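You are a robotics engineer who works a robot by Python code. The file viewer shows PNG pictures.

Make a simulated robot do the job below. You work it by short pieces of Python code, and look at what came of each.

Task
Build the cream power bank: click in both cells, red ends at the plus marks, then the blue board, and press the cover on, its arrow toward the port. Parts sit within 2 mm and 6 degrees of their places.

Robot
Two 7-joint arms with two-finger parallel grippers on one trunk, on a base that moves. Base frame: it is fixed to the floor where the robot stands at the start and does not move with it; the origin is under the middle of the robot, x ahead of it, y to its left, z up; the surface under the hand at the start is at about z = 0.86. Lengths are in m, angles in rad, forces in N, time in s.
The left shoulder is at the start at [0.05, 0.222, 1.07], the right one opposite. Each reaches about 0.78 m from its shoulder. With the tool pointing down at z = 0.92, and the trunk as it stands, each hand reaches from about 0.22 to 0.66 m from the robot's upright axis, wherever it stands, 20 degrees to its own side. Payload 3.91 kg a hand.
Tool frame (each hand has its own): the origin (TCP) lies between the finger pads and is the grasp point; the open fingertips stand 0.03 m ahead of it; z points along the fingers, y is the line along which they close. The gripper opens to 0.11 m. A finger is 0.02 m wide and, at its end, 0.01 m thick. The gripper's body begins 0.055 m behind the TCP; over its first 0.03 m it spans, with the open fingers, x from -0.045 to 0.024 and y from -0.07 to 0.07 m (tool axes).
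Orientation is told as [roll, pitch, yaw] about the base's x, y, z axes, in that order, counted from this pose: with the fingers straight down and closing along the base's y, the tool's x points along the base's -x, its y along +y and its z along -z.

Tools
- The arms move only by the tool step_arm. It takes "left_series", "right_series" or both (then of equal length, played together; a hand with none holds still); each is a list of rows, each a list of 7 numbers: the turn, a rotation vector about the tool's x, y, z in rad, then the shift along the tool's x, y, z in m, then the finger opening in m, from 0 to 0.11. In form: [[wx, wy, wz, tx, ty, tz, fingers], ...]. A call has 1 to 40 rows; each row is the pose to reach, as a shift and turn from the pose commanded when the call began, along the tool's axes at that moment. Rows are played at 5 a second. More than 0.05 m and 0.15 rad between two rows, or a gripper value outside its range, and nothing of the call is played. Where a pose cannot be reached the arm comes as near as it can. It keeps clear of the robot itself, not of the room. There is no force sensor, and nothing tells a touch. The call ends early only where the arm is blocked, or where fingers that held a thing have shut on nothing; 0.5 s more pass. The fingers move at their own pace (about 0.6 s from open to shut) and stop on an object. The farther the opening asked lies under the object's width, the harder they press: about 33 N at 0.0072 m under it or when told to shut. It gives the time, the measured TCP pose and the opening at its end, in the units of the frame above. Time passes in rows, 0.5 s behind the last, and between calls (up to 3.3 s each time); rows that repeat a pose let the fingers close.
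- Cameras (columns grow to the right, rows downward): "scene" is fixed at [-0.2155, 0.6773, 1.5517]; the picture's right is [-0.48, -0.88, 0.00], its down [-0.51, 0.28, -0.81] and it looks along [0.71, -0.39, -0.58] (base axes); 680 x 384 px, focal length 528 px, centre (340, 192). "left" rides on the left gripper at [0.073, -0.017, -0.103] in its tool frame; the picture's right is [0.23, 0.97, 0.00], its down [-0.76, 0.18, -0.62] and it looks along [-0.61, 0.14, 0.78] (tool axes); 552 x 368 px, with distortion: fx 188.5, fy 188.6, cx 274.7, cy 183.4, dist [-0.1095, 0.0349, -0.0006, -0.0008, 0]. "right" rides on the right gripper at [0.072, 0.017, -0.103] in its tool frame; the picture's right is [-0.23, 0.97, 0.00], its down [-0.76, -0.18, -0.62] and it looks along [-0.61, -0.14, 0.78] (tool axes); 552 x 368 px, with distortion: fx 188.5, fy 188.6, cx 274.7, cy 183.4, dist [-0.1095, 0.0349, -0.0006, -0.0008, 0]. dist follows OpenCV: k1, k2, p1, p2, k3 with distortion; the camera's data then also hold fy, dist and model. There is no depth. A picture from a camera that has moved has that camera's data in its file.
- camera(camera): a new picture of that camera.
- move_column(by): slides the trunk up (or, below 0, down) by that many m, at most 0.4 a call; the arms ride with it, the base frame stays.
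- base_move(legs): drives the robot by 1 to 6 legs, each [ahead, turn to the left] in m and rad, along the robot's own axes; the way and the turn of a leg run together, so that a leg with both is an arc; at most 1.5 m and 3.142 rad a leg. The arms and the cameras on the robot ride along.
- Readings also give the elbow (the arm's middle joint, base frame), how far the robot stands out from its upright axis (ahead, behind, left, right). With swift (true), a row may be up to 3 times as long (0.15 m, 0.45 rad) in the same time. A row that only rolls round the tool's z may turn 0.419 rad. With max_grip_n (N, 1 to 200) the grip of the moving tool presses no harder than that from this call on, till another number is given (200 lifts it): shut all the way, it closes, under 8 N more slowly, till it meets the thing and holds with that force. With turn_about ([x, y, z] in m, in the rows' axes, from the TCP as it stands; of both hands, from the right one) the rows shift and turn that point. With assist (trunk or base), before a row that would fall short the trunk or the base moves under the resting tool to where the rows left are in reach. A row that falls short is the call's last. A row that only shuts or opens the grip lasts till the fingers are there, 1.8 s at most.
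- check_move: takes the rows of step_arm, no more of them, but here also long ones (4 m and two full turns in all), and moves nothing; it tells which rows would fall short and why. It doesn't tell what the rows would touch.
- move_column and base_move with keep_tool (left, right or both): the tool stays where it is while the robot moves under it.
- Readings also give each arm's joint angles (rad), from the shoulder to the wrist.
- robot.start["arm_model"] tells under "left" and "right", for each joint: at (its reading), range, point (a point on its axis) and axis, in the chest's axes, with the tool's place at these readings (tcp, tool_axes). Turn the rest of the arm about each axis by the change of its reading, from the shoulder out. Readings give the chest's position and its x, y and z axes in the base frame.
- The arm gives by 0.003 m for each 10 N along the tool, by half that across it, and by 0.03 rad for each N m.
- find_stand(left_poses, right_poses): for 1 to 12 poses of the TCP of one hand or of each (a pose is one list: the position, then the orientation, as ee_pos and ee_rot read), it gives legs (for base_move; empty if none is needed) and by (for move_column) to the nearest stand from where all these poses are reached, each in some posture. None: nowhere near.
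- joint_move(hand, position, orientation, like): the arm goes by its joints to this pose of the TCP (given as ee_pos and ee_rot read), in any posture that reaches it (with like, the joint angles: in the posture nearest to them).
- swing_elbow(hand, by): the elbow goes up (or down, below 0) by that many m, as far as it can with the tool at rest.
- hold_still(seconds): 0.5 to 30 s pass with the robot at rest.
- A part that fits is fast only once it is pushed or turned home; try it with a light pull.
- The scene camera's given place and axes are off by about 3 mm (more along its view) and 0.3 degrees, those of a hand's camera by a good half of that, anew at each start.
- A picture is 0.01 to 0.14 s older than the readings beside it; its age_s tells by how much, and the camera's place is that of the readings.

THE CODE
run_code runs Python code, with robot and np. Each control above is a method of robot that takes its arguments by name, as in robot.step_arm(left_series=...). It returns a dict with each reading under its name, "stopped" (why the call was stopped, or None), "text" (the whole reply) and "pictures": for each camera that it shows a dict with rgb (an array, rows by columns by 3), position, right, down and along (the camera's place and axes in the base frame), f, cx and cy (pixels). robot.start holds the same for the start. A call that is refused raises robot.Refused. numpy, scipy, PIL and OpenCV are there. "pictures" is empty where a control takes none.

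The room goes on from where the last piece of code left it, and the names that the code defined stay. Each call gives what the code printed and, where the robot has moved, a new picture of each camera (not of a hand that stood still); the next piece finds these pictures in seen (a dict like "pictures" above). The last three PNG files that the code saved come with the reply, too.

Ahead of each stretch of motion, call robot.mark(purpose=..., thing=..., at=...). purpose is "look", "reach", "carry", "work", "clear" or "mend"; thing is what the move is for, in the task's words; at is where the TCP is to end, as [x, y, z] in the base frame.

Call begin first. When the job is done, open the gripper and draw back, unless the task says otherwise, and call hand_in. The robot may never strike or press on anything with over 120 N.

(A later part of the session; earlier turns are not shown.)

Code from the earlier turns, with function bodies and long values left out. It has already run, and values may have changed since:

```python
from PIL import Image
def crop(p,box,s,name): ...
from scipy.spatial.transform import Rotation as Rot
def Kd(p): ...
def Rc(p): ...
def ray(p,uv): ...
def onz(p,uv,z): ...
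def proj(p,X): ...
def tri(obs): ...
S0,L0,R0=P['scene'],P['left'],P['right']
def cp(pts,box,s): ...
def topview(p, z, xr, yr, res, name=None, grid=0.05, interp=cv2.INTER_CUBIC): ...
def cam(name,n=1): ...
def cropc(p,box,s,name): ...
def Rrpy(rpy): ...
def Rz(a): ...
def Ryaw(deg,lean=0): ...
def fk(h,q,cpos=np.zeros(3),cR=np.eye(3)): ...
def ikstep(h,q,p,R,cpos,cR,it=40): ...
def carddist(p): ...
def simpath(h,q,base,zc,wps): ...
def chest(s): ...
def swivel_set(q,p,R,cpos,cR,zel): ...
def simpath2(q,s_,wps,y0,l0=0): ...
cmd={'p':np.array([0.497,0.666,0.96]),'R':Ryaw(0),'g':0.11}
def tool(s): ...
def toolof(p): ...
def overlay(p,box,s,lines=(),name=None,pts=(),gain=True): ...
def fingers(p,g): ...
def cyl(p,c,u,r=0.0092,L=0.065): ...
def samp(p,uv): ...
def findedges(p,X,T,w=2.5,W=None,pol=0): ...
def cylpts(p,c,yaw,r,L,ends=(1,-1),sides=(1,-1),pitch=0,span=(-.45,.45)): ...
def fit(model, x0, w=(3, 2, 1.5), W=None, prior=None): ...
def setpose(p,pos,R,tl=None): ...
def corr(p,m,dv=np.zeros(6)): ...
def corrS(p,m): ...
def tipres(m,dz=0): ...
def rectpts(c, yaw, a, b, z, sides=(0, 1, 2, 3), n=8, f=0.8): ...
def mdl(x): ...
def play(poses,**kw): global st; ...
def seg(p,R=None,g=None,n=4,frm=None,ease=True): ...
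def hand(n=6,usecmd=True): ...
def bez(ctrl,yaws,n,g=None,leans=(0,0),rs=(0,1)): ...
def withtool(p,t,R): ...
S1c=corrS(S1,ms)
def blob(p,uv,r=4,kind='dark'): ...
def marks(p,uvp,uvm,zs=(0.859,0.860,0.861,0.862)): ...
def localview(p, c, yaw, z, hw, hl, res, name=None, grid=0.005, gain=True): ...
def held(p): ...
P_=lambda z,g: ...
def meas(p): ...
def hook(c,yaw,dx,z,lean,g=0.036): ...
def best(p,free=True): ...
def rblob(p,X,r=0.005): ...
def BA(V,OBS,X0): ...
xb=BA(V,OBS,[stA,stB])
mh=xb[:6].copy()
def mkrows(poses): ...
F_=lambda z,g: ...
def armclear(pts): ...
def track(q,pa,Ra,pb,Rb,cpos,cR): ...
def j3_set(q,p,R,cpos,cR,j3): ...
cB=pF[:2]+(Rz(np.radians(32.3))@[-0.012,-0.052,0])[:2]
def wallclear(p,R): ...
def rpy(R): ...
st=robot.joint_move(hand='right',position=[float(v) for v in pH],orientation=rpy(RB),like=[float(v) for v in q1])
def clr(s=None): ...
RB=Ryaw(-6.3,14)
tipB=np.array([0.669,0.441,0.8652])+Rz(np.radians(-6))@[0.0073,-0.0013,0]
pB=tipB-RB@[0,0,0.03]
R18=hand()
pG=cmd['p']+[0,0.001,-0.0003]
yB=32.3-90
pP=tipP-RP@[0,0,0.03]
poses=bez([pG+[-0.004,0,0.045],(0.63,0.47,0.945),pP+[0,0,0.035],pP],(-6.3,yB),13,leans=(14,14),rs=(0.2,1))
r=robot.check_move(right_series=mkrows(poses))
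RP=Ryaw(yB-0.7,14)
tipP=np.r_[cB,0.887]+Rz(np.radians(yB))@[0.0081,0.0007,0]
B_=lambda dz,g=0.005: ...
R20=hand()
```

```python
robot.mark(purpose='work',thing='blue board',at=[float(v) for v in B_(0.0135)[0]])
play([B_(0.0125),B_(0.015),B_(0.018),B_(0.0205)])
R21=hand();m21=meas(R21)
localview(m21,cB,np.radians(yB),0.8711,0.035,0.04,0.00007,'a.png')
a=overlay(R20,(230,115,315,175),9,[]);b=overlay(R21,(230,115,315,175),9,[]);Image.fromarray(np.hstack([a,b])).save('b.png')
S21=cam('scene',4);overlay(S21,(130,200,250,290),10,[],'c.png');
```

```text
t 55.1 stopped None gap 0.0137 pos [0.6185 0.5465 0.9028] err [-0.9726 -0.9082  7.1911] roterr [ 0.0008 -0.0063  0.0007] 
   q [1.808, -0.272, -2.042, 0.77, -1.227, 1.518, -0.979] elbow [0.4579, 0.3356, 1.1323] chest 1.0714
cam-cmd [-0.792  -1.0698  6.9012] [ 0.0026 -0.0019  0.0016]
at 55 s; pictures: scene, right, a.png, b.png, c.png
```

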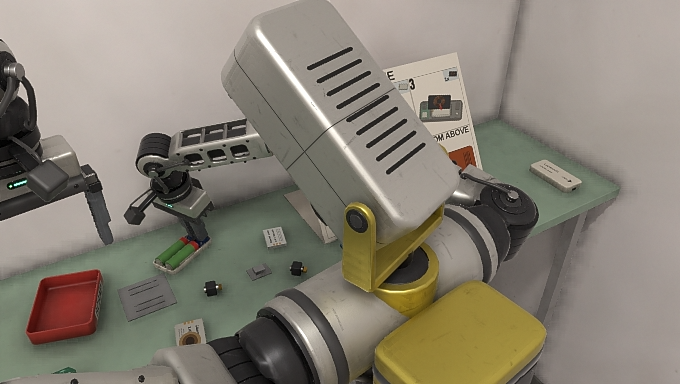

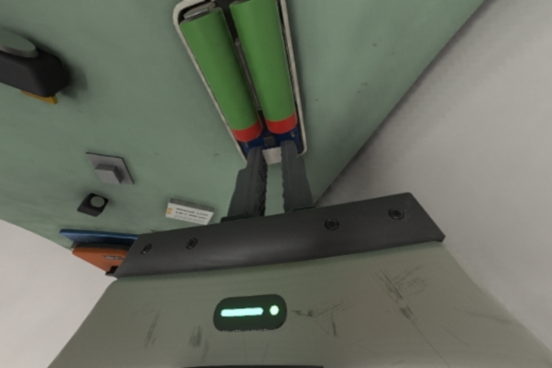

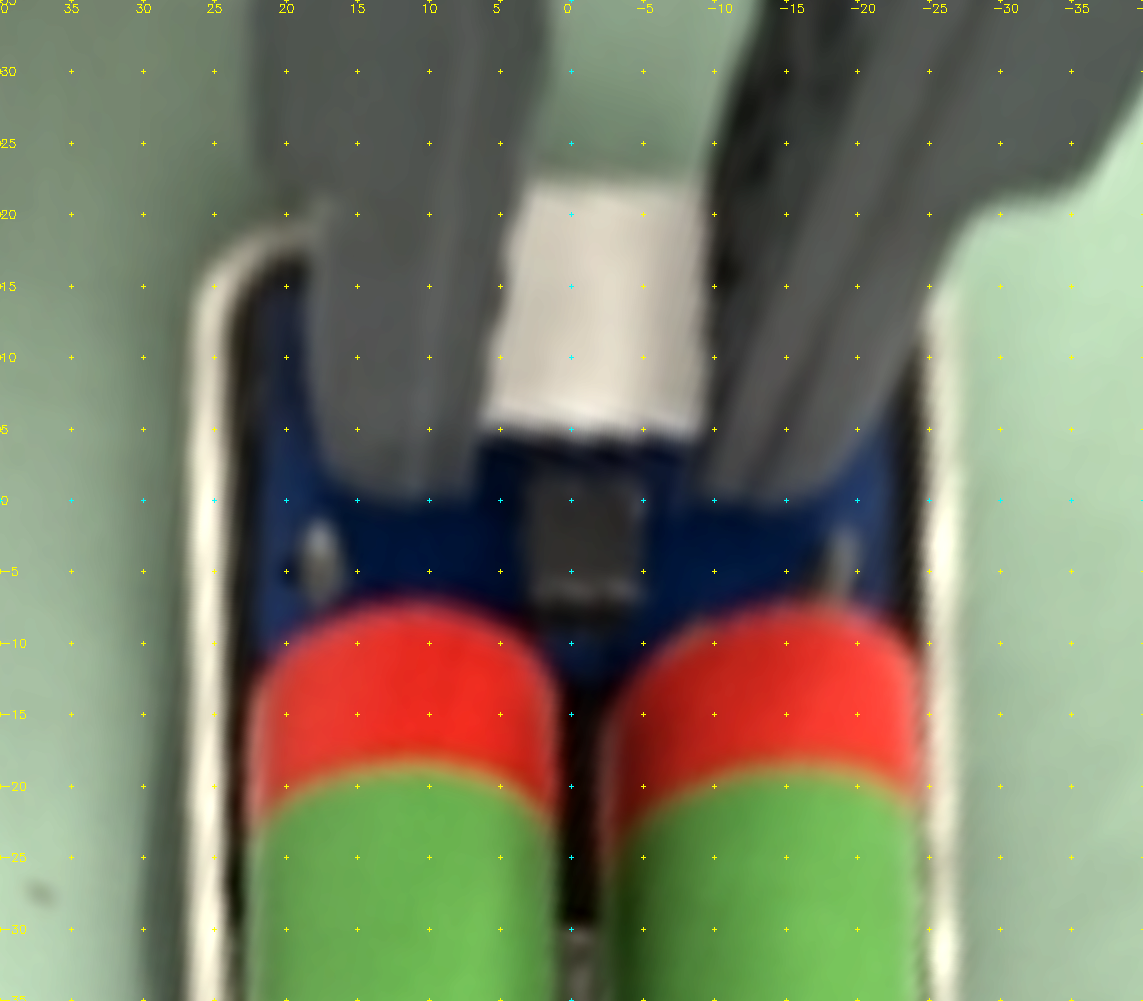

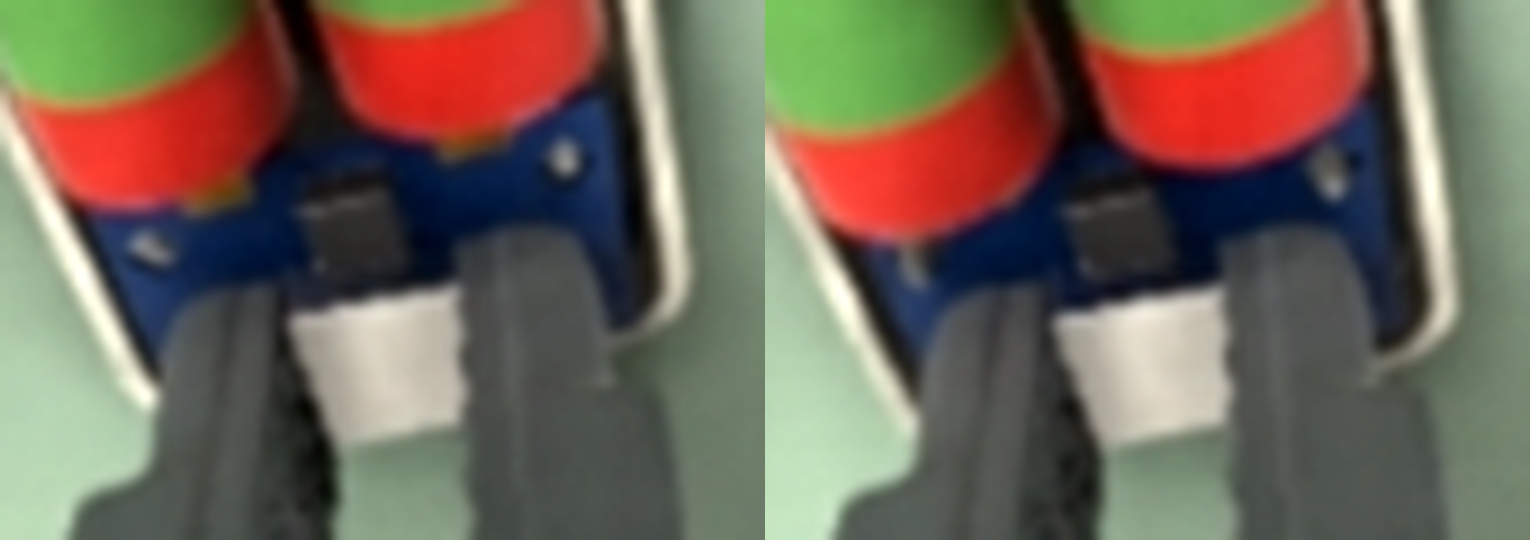

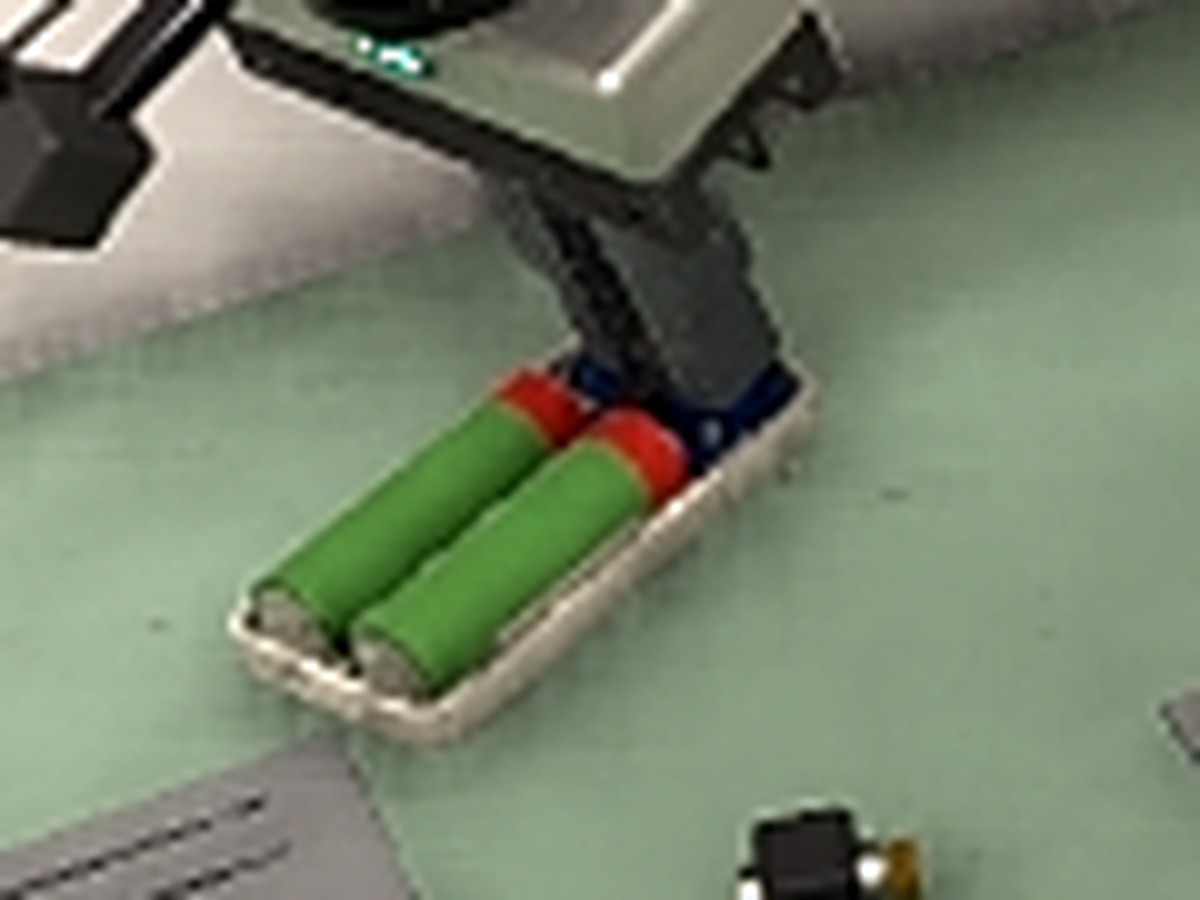

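```python
play([B_(0.015),B_(0.0105)])
R22=hand()
a=overlay(R21,(230,115,315,175),9,[]);b=overlay(R22,(230,115,315,175),9,[]);Image.fromarray(np.hstack([a,b])).save('b.png')
S22=cam('scene',4);overlay(S22,(130,200,250,290),10,[],'c.png');
```

```text
t 56.2 stopped None gap 0.0137 pos [0.6202 0.5487 0.9043] err [ 0.7274  1.2918 -1.3089] roterr [-0.0007  0.0018 -0.0012] 
   q [1.81, -0.278, -2.04, 0.756, -1.222, 1.529, -0.988] elbow [0.456, 0.3408, 1.1274] chest 1.0705
cam-cmd [-0.1192  1.5376 -2.1727] [0.0006 0.0025 0.0009]
at 56 s; pictures: scene, b.png, c.png
```

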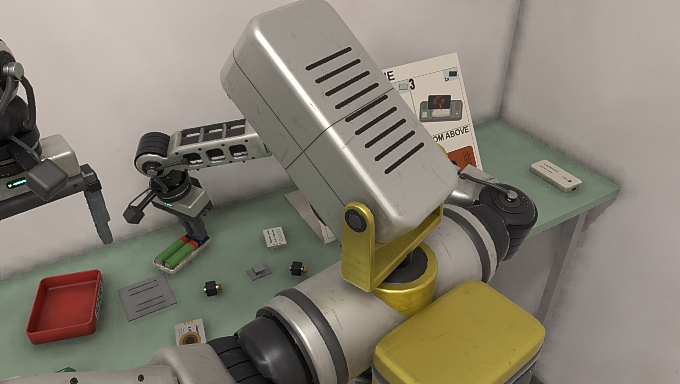

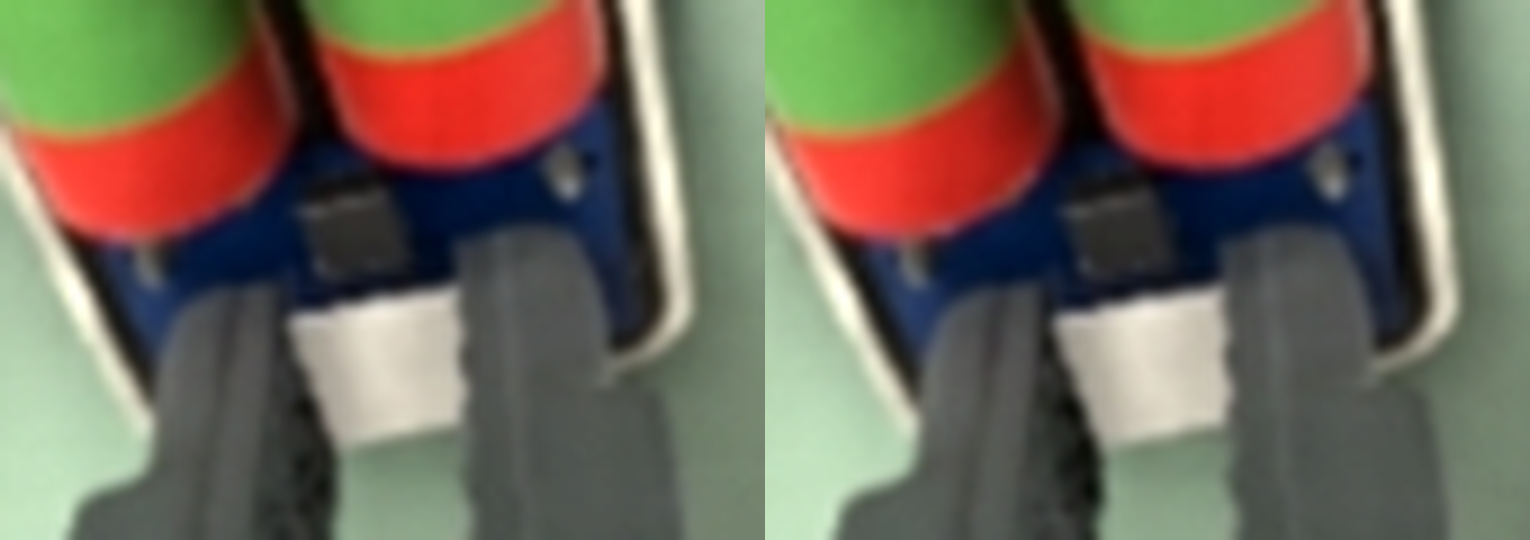

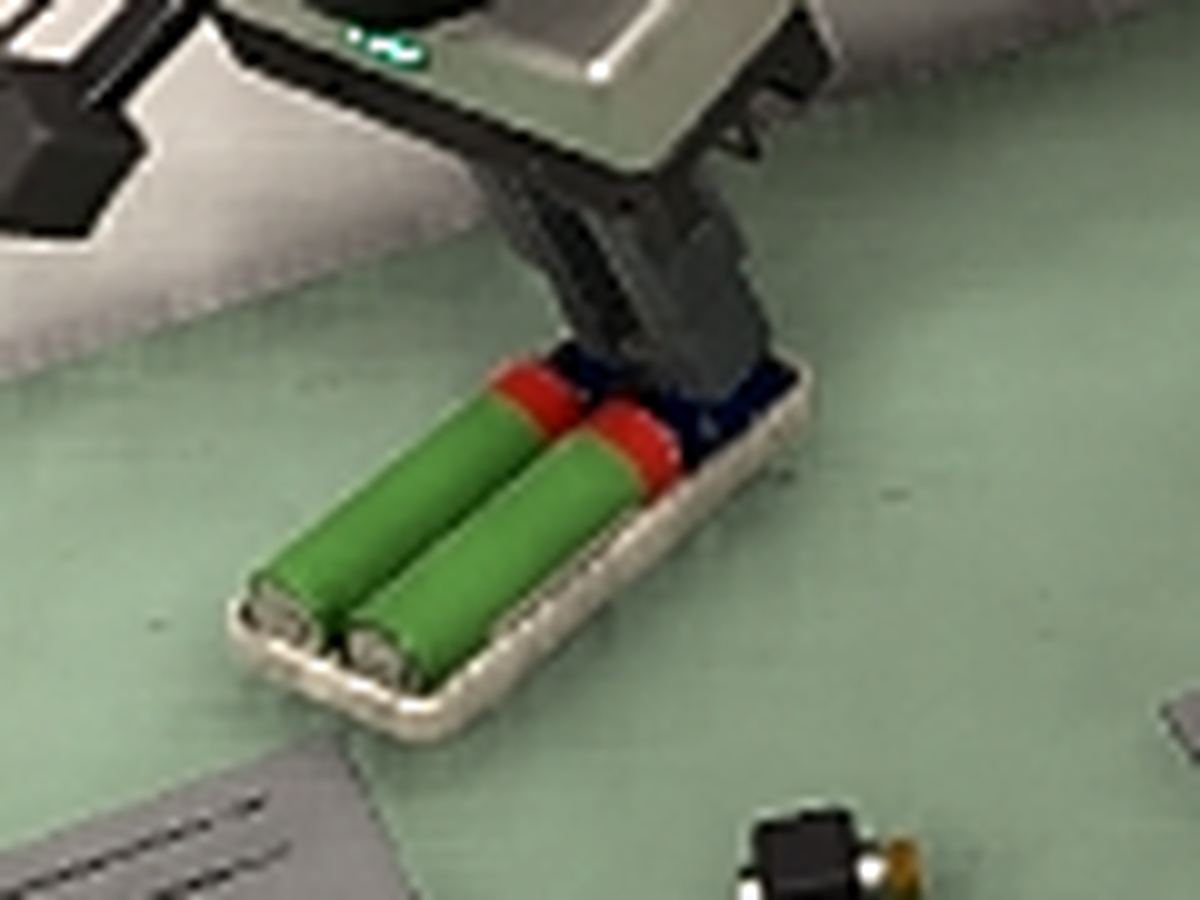

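```python
print('knob',tri([(corr(R0,mh),np.array([396,124.])),(L0,np.array([216,151.5]))]))
cv_=[tri([(S1c,cp([a],(480,120),7)[0]),(corr(R0,mh),cp([b],(120,120),8)[0])]) for a,b in [((627,427),(304,309))]];print('arrow',cv_)
localview(S1c,(0.447,-0.254),0,0.875,0.075,0.05,0.0002,'a.png',0.01)
from scipy.interpolate import PchipInterpolator
def spline(keys,n,g):
    # keys: (x,y,z,yaw,lean)
    K=np.array(keys,float);d=np.maximum(np.linalg.norm(np.diff(K[:,:3],axis=0),axis=1)/0.04,np.abs(np.diff(K[:,3]))/7);u=np.r_[0,np.cumsum(d)]/d.sum()
    f=PchipInterpolator(u,K);o=[]
    for k in range(1,n+1):
        s=k/n;s=0.5*s+0.5*(3*s*s-2*s**3);v=f(s);o.append((v[:3],Ryaw(v[3],v[4]),g(s) if callable(g) else g))
    return o
def handcard(p,R,cover=False):
    pts=[[x_,y_,z_] for x_ in(-0.025,0.025) for y_ in(-0.07,0.07) for z_ in(-0.055,-0.11)]+[[-0.045,0,-0.055]]+[[x_,y_,z_] for x_,z_ in((0.115,-0.12),(0.1,-0.085)) for y_ in(-0.01,0.05)]+[[x_,y_,0.033] for x_ in((-0.06,0.06) if cover else (-.01,.01)) for y_ in(-0.05,0.05)]
    return min(carddist(X) for X in np.array(pts)@R.T+p)
pS=B_(0.0135)[0]
keys=[(*pS,yB-0.7,14),(pS[0]-0.003,pS[1],0.94,yB-0.7,12),(0.55,0.50,0.975,-62,3),(0.47,0.38,0.98,-75,0),(0.445,0.19,0.98,-105,0),(0.44,0.0,0.98,-140,0),(0.445,-0.17,0.975,-170,0),(0.447,-0.254,0.945,-179,0)]
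pre=[B_(0.0135),B_(0.0135,0.024)]
poses=spline(keys,32,lambda s:0.024 if s<0.15 else 0.075)
print([round(handcard(p,R),3) for p,R,g in poses],min(wallclear(p,R) for p,R,g in poses),max(np.linalg.norm(a[0]-b[0]) for a,b in zip(poses,poses[1:])),max(Rot.from_matrix(a[1].T@b[1]).magnitude() for a,b in zip(poses,poses[1:])))
print(robot.check_move(right_series=mkrows(pre+poses))['text'])
cpos,cR=chest(st);q=np.array(st['right_joint angles'])
for i,(p,R,g) in enumerate(poses):
    q,e,pts=ikstep('right',q,p,R,cpos,cR)
    if i%3==1: print(i,np.round(q,2),round(e,4),pts[3],np.round(armclear(pts),3))
```

```text
knob (array([0.4238, 0.2091, 0.901 ]), [array([0.0405, 0.1643]), array([ 0.0065, -0.1243])])
arrow [(array([ 0.3996, -0.2464,  0.8819]), [array([-0.277,  0.023]), array([-0.3035, -0.0762])])]
[np.float64(0.171), np.float64(0.17), np.float64(0.166), np.float64(0.156), np.float64(0.146), np.float64(0.132), np.float64(0.115), np.float64(0.1), np.float64(0.092), np.float64(0.074), np.float64(0.045), np.float64(0.029), np.float64(0.036), np.float64(0.04), np.float64(0.044), np.float64(0.047), np.float64(0.05), np.float64(0.054), np.float64(0.057), np.float64(0.061), np.float64(0.063), np.float64(0.062), np.float64(0.062), np.float64(0.061), np.float64(0.063), np.float64(0.075), np.float64(0.078), np.float64(0.09), np.float64(0.106), np.float64(0.113), np.float64(0.121), np.float64(0.13)] 0.025755508817321804 0.03665064155414584 0.10955561153333176
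every row is in reach
1 [ 1.87 -0.25 -2.    0.78 -1.19  1.57 -0.99] 0.0 [0.4548 0.3309 1.1475] [0.145 0.175]
4 [ 2.    0.   -1.9   1.23 -1.11  1.49 -0.78] 0.0 [0.4675 0.2591 1.1896] [0.142 0.186]
7 [ 2.11  0.28 -1.89  1.7  -1.07  1.39 -0.51] 0.0 [0.4626 0.1762 1.2156] [0.158 0.206]
10 [ 2.23  0.58 -1.93  2.07 -1.07  1.35 -0.28] 0.0 [0.4351 0.0852 1.2237] [0.178 0.237]
13 [ 2.37  0.97 -2.05  2.3  -1.11  1.45 -0.15] 0.0 [ 0.3774 -0.0151  1.1954] [0.192 0.277]
16 [ 2.53  1.42 -2.15  2.35 -1.22  1.74 -0.1 ] 0.0 [ 0.2988 -0.0872  1.1138] [0.201 0.309]
19 [ 2.3   1.75 -1.82  2.24 -1.37  2.01 -0.14] 0.0 [ 0.2351 -0.1036  1.0445] [0.207 0.332]
22 [ 1.92  1.88 -1.47  2.01 -1.48  2.   -0.24] 0.0 [ 0.1869 -0.1053  1.0475] [0.21  0.376]
25 [ 1.89  1.9  -1.46  1.71 -1.62  2.   -0.3 ] 0.0 [ 0.1819 -0.105   1.0481] [0.211 0.38 ]
28 [ 1.87  1.85 -1.46  1.41 -1.73  1.95 -0.4 ] 0.0 [ 0.1946 -0.106   1.0537] [0.229 0.372]
31 [ 1.85  1.8  -1.5   1.16 -1.77  1.85 -0.51] 0.0 [ 0.2109 -0.1062  1.0589] [0.248 0.36 ]
at 56 s; pictures: scene, a.png
```

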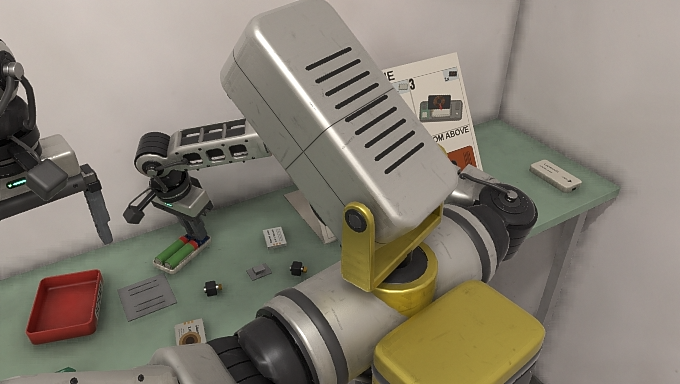

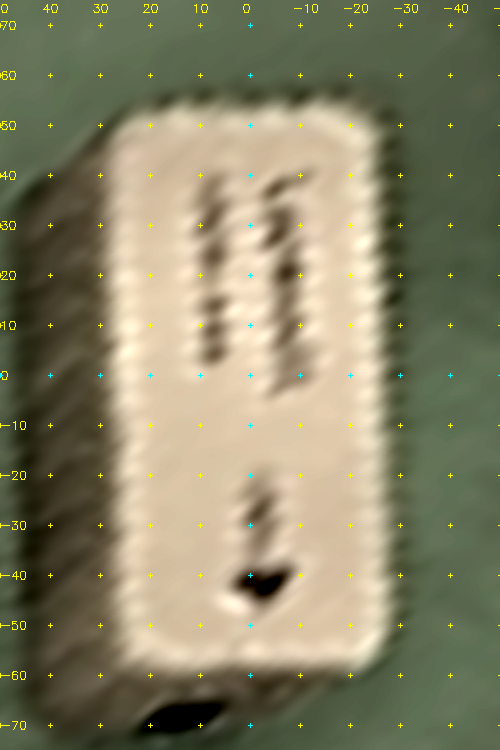

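```python
keys=[(*pS,yB-0.7,14),(pS[0]-0.003,pS[1],0.94,yB-0.7,12),(0.53,0.505,0.975,-62,3),(0.45,0.385,0.98,-75,0),(0.435,0.19,0.975,-105,0),(0.43,0.0,0.97,-140,0),(0.44,-0.17,0.965,-170,0),(0.4445,-0.2535,0.945,-179.5,0)]
poses=spline(keys,30,lambda s:0.024 if s<0.7 else 0.072)
print(min(handcard(p,R) for p,R,g in poses))
r=robot.check_move(right_series=mkrows(pre+poses));print(r['text'])
if 'every row' in r['text']:
    robot.mark(purpose='clear',thing='blue board',at=[float(v) for v in pS])
    play(pre);R23=hand()
    robot.mark(purpose='reach',thing='cover',at=[0.4445,-0.2535,0.894])
    play(poses);clr()
    R24=hand();S24=cam('scene',4)
    localview(R24,(0.4445,-0.2535),np.radians(-179.5),0.876,0.075,0.06,0.00013,'a.png',0.005)
    localview(R23,cB,np.radians(yB),0.8711,0.10,0.05,0.00015,'b.png',0.01)
    overlay(S24,(130,200,250,290),10,[],'c.png')
```

```text
0.04518257180780858
every row is in reach
t 56.8 stopped None gap 0.0238 pos [0.6191 0.5477 0.9011] err [-0.3726  0.2918 -1.5089] roterr [-0.0028 -0.0006  0.002 ] 
   q [1.808, -0.274, -2.042, 0.768, -1.225, 1.522, -0.983] elbow [0.4563, 0.3383, 1.1311] chest 1.0706
cam-cmd [-0.8429  0.4244 -1.1406] [-0.0004  0.0013  0.0029]
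t 63.3 stopped None gap 0.0722 pos [ 0.4459 -0.2543  0.9442] err [ 1.4 -0.8 -0.8] roterr [0.006  0.0001 0.0019] 
   q [1.346, 1.822, -1.201, 1.15, -1.578, 1.737, -0.489] elbow [0.2022, -0.1038, 1.0889] chest 1.0691
card [0.249 0.382] wall 0.18
cam-cmd [ 1.5683 -1.4289 -0.7752] [0.0046 0.0007 0.0011]
at 63 s; pictures: scene, right, a.png, b.png, c.png
```

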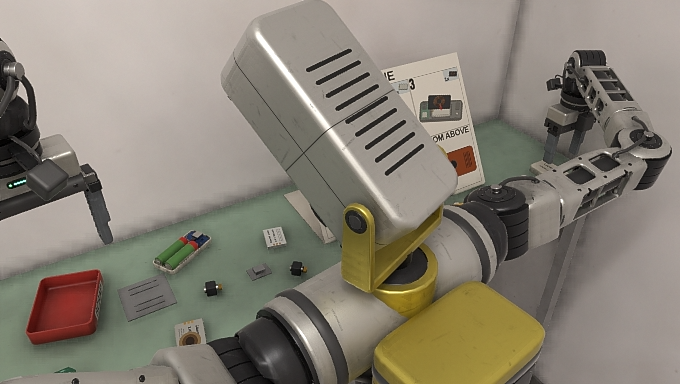

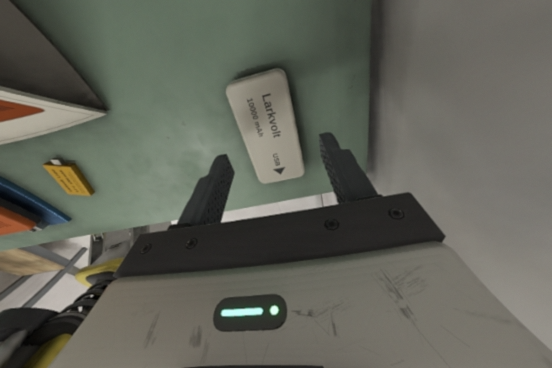

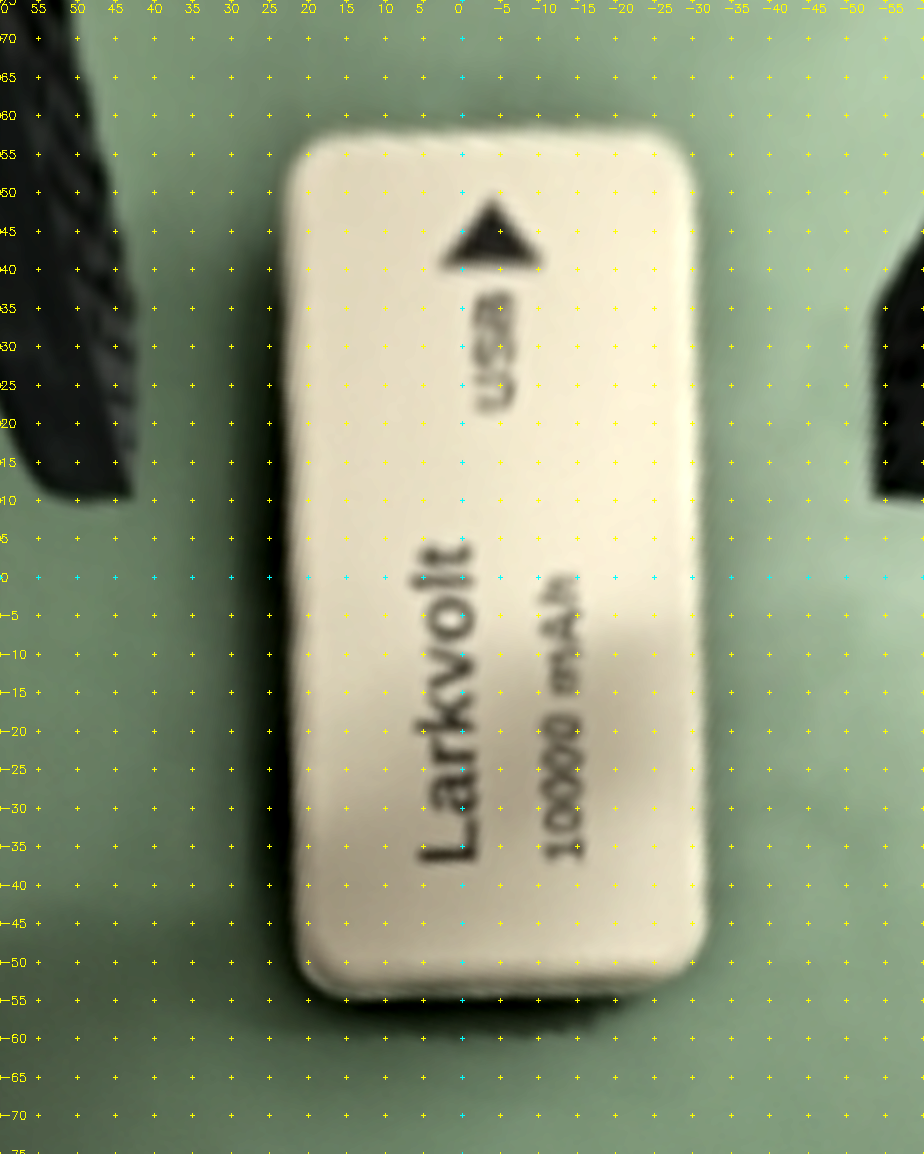

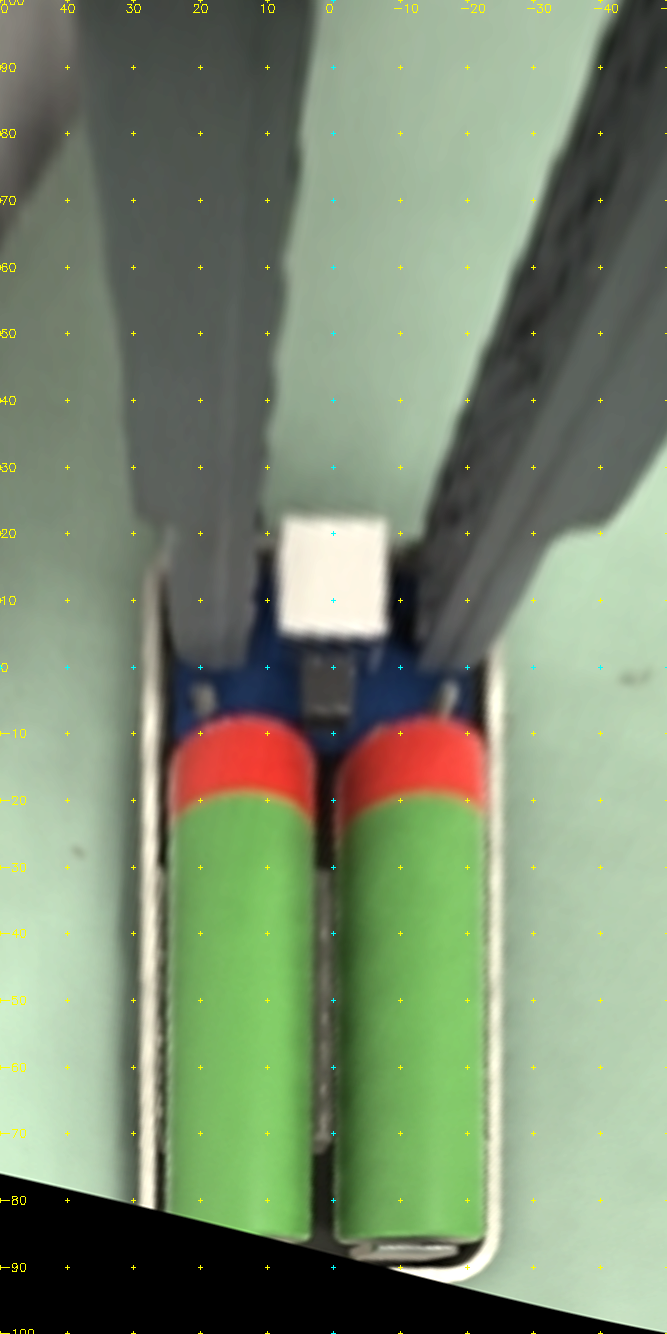

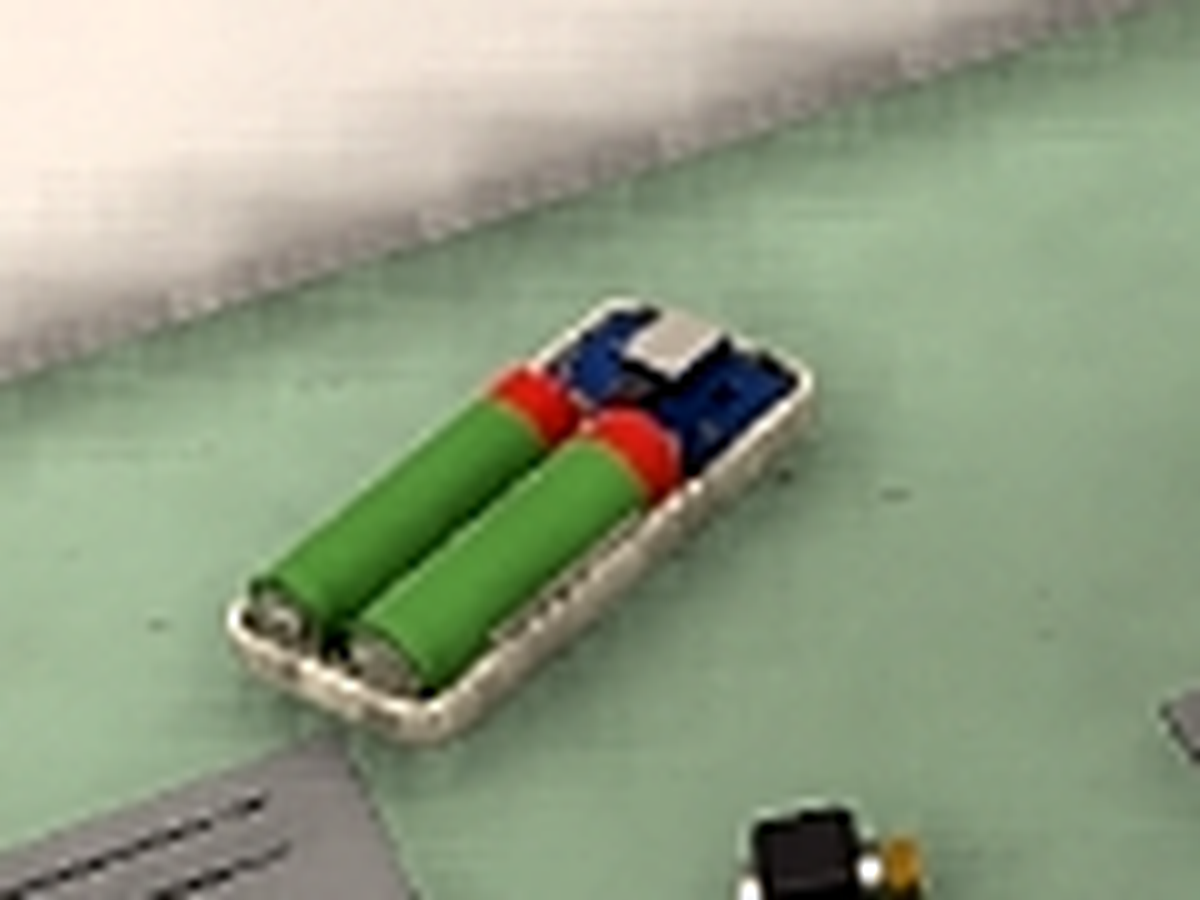

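```python
cC=np.array([0.4445,-0.2535,0.8945])+Rz(np.radians(-179.5))@[0.0028,-0.0040,0];RC=Ryaw(-178.5)
play(seg(cC,RC,0.068,5))
R25=hand()
localview(R25,cC,np.radians(-178.5),0.8755,0.075,0.06,0.00013,'a.png',0.005);
```

```text
t 64.7 stopped None gap 0.0682 pos [ 0.4404 -0.2495  0.8938] err [-1.2652  0.0246 -0.7   ] roterr [ 0.0002 -0.006   0.0004] 
   q [1.319, 1.868, -1.382, 1.227, -1.482, 1.543, -0.482] elbow [0.1908, -0.1052, 1.0907] chest 1.0691
cam-cmd [ 0.3512 -0.0837 -0.3924] [ 0.0014 -0.0057  0.0036]
at 65 s; pictures: scene, right, a.png
```

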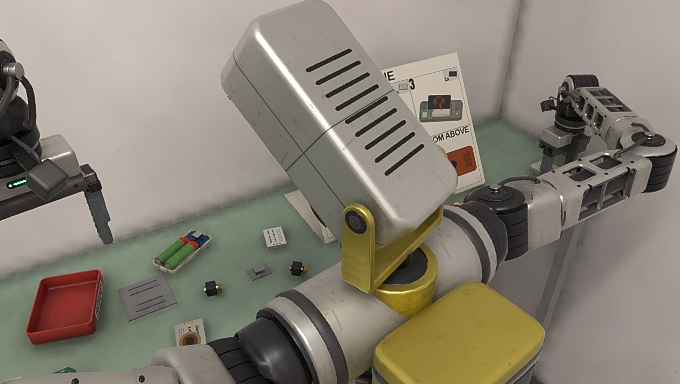

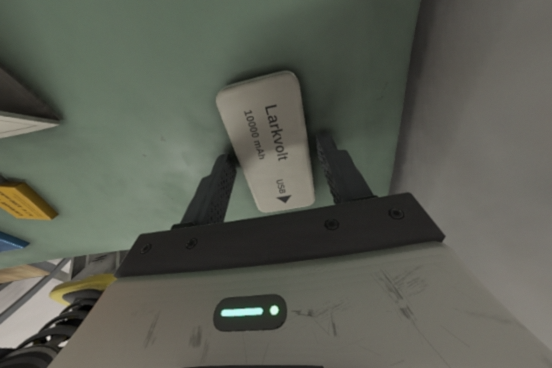

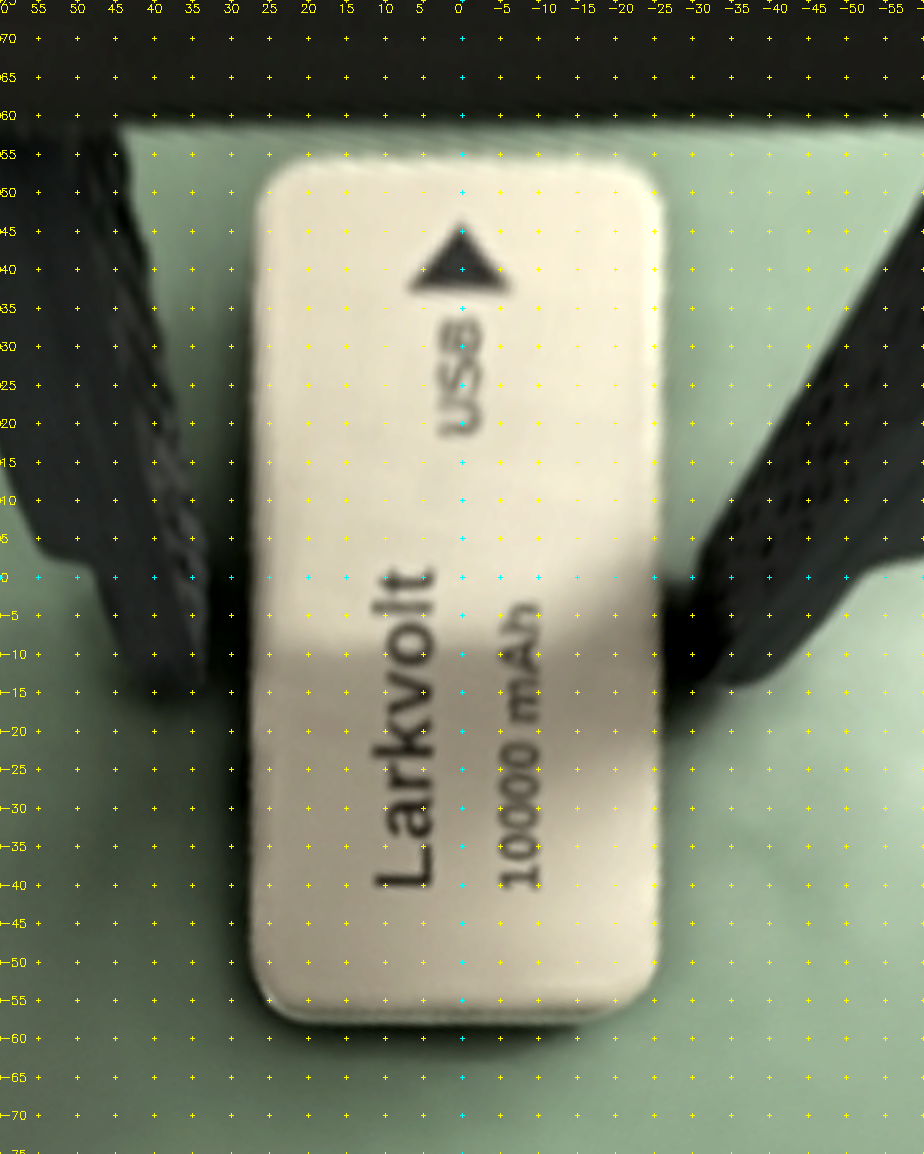

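```python
play([(cC,RC,0.044)])
assert 0.050<st['right_finger_gap']<0.056
R26=hand()
cSh=cB+(Rz(np.radians(yB))@[-0.036,0.0017,0])[:2];print(cSh)
keys=[(*cC,-178.5,0),(cC[0],cC[1]+0.005,0.93,-178,0),(0.44,-0.17,0.965,-168,0),(0.43,0.0,0.972,-135,0),(0.435,0.19,0.977,-100,0),(0.45,0.385,0.977,-75,0),(0.555,0.525,0.955,-58,0)]
poses=spline(keys,30,0.044)
print(min(handcard(p,R,True) for p,R,g in poses))
r=robot.check_move(right_series=mkrows(poses+seg([*cSh,0.895],Ryaw(-58),0.044,5,poses[-1])));print(r['text'])
if 'every row' in r['text'] and min(handcard(p,R,True) for p,R,g in poses)>0.025:
    robot.mark(purpose='carry',thing='cover',at=[float(cSh[0]),float(cSh[1]),0.905])
    play(poses);clr()
    R27=hand()
    localview(best(R27),cSh,np.radians(-58),0.8715,0.075,0.06,0.00013,'a.png',0.005)
    localview(R27,cmd['p'],np.radians(-58),cmd['p'][2]-0.019,0.075,0.06,0.00013,'b.png',0.005)
```

```text
t 65.3 stopped None gap 0.0530 pos [ 0.4404 -0.2495  0.8936] err [-1.2652  0.0246 -0.9   ] roterr [ 0.0002 -0.006   0.0004] 
   q [1.319, 1.868, -1.384, 1.227, -1.482, 1.541, -0.48] elbow [0.1908, -0.1052, 1.0907] chest 1.069
cam-cmd [ 0.3446  0.0137 -0.5882] [ 0.0012 -0.0056  0.0034]
[0.6006 0.579 ]
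0.029266188155465018
every row is in reach
t 71.8 stopped None gap 0.0530 pos [0.5555 0.5255 0.9553] err [0.5 0.5 0.3] roterr [-0.0035  0.0037 -0.0017] 
   q [1.681, 0.059, -1.468, 1.283, -1.494, 1.709, -0.712] elbow [0.4909, 0.2467, 1.1065] chest 1.0698
card [0.099 0.124] wall 0.084
cam-cmd [-0.8741  1.5657  0.3419] [-0.0018  0.0034  0.0006]
at 72 s; pictures: scene, right, a.png, b.png
```

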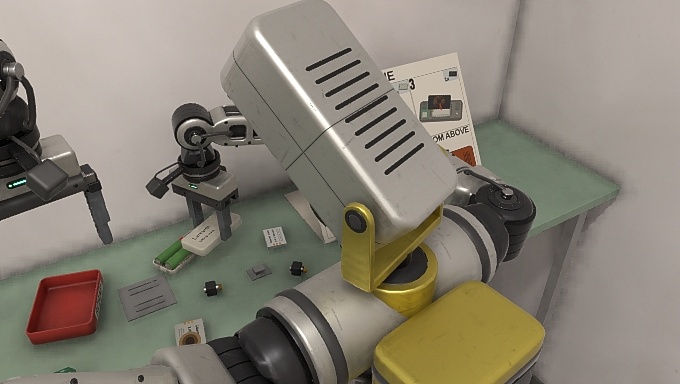

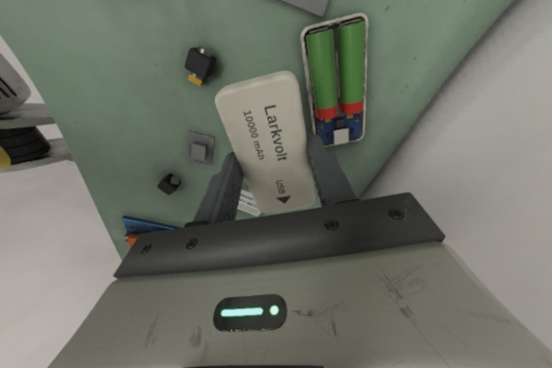

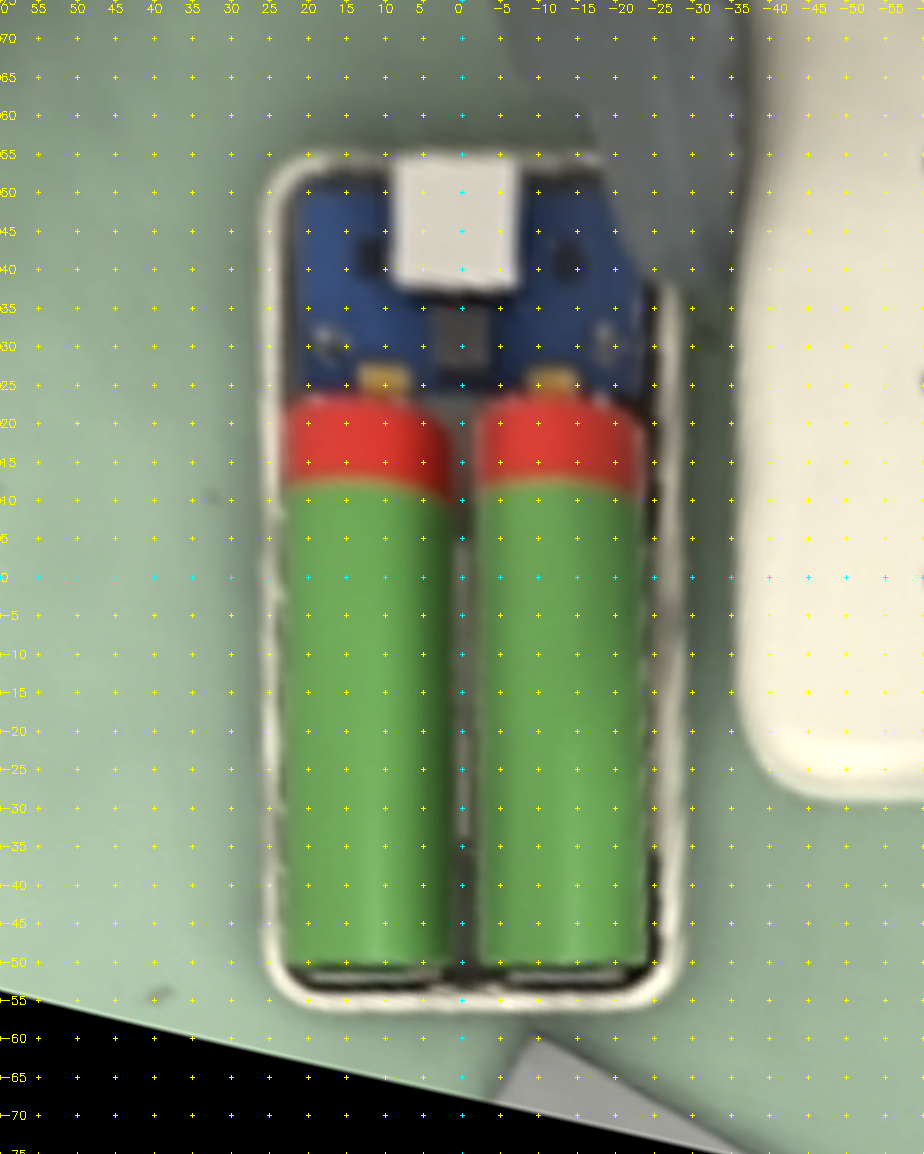

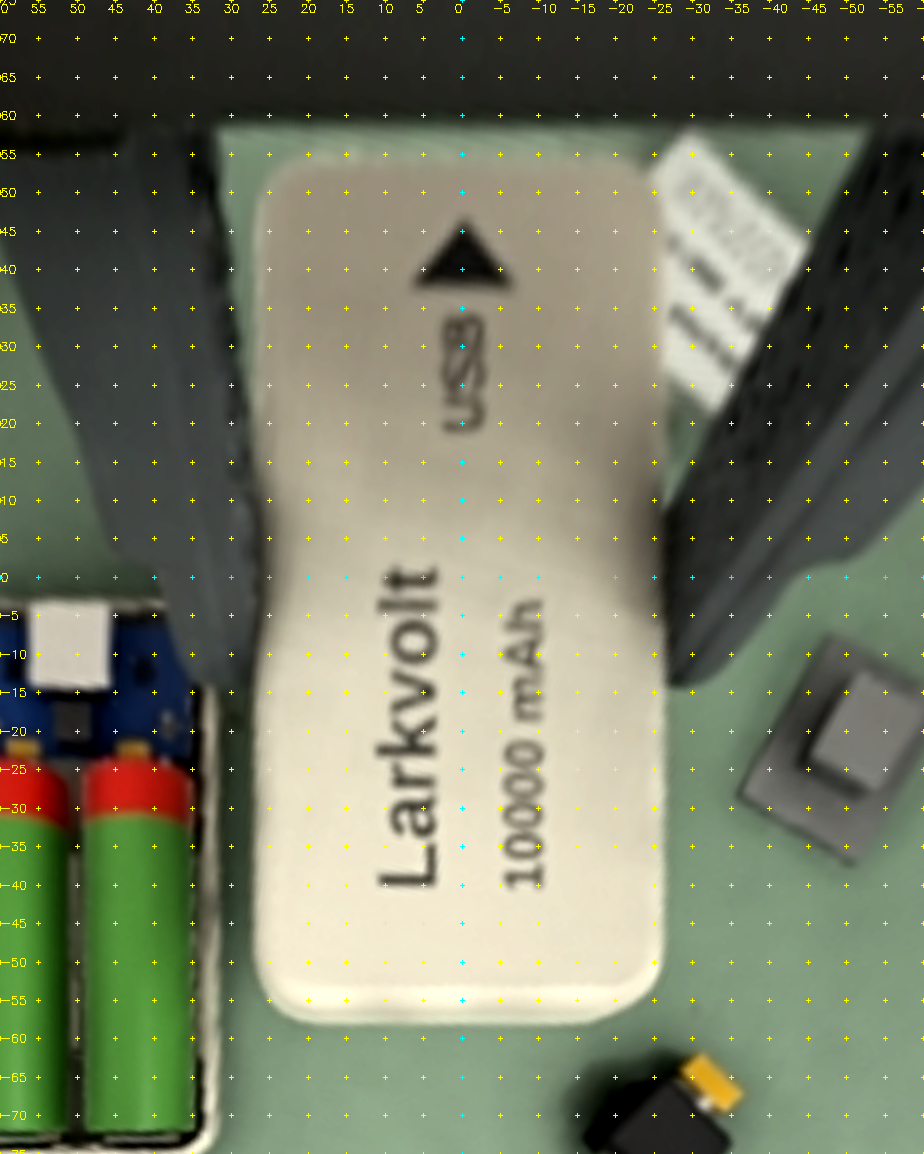

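```python
RK=Ryaw(-57.9,-0.3);cK=cSh+(Rz(np.radians(-58))@[0.0001,-0.0008,0])[:2]
play(bez([(0.585,0.56,0.95),(*cK,0.945),(*cK,0.923)],(-58,-57.9),6,leans=(0,-0.3)));clr()
R28=hand();S28=cam('scene',4)
localview(R28,cSh,np.radians(-58),0.8715,0.085,0.06,0.00013,'a.png',0.005)
a=localview(R28,cSh,np.radians(-58),0.861,0.09,0.07,0.0002,None,0.01);b=localview(best(R27),cSh,np.radians(-58),0.861,0.09,0.07,0.0002,None,0.01)
Image.fromarray(np.hstack([a,b])).save('b.png')
overlay(S28,(120,190,240,290),10,[],'c.png');
for p in (best(R27),R28,best(R28)): print([(Rz(np.radians(-58)).T@(rblob(p,X)-[*cSh,0]))[:2]*1000 for X in xb[7:13].reshape(2,3)])
```

```text
t 73.5 stopped None gap 0.0530 pos [0.599  0.5798 0.9247] err [-0.9304  1.2717  1.7   ] roterr [ 0.0001  0.0013 -0.0044] 
   q [1.641, -0.199, -1.517, 0.787, -1.548, 1.646, -0.955] elbow [0.4724, 0.3216, 1.091] chest 1.0698
card [0.112 0.136] wall 0.038
cam-cmd [-1.1009 -0.0098  2.6452] [-0.0004  0.0003 -0.003 ]
[array([ 40.8263, -50.1949]), array([-54.4115,  44.3418])]
[array([ 45.3785, -49.3069]), array([-54.0701,  45.4266])]
[array([ 45.2207, -50.202 ]), array([-54.4714,  45.4708])]
at 73 s; pictures: scene, right, a.png, b.png, c.png
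```

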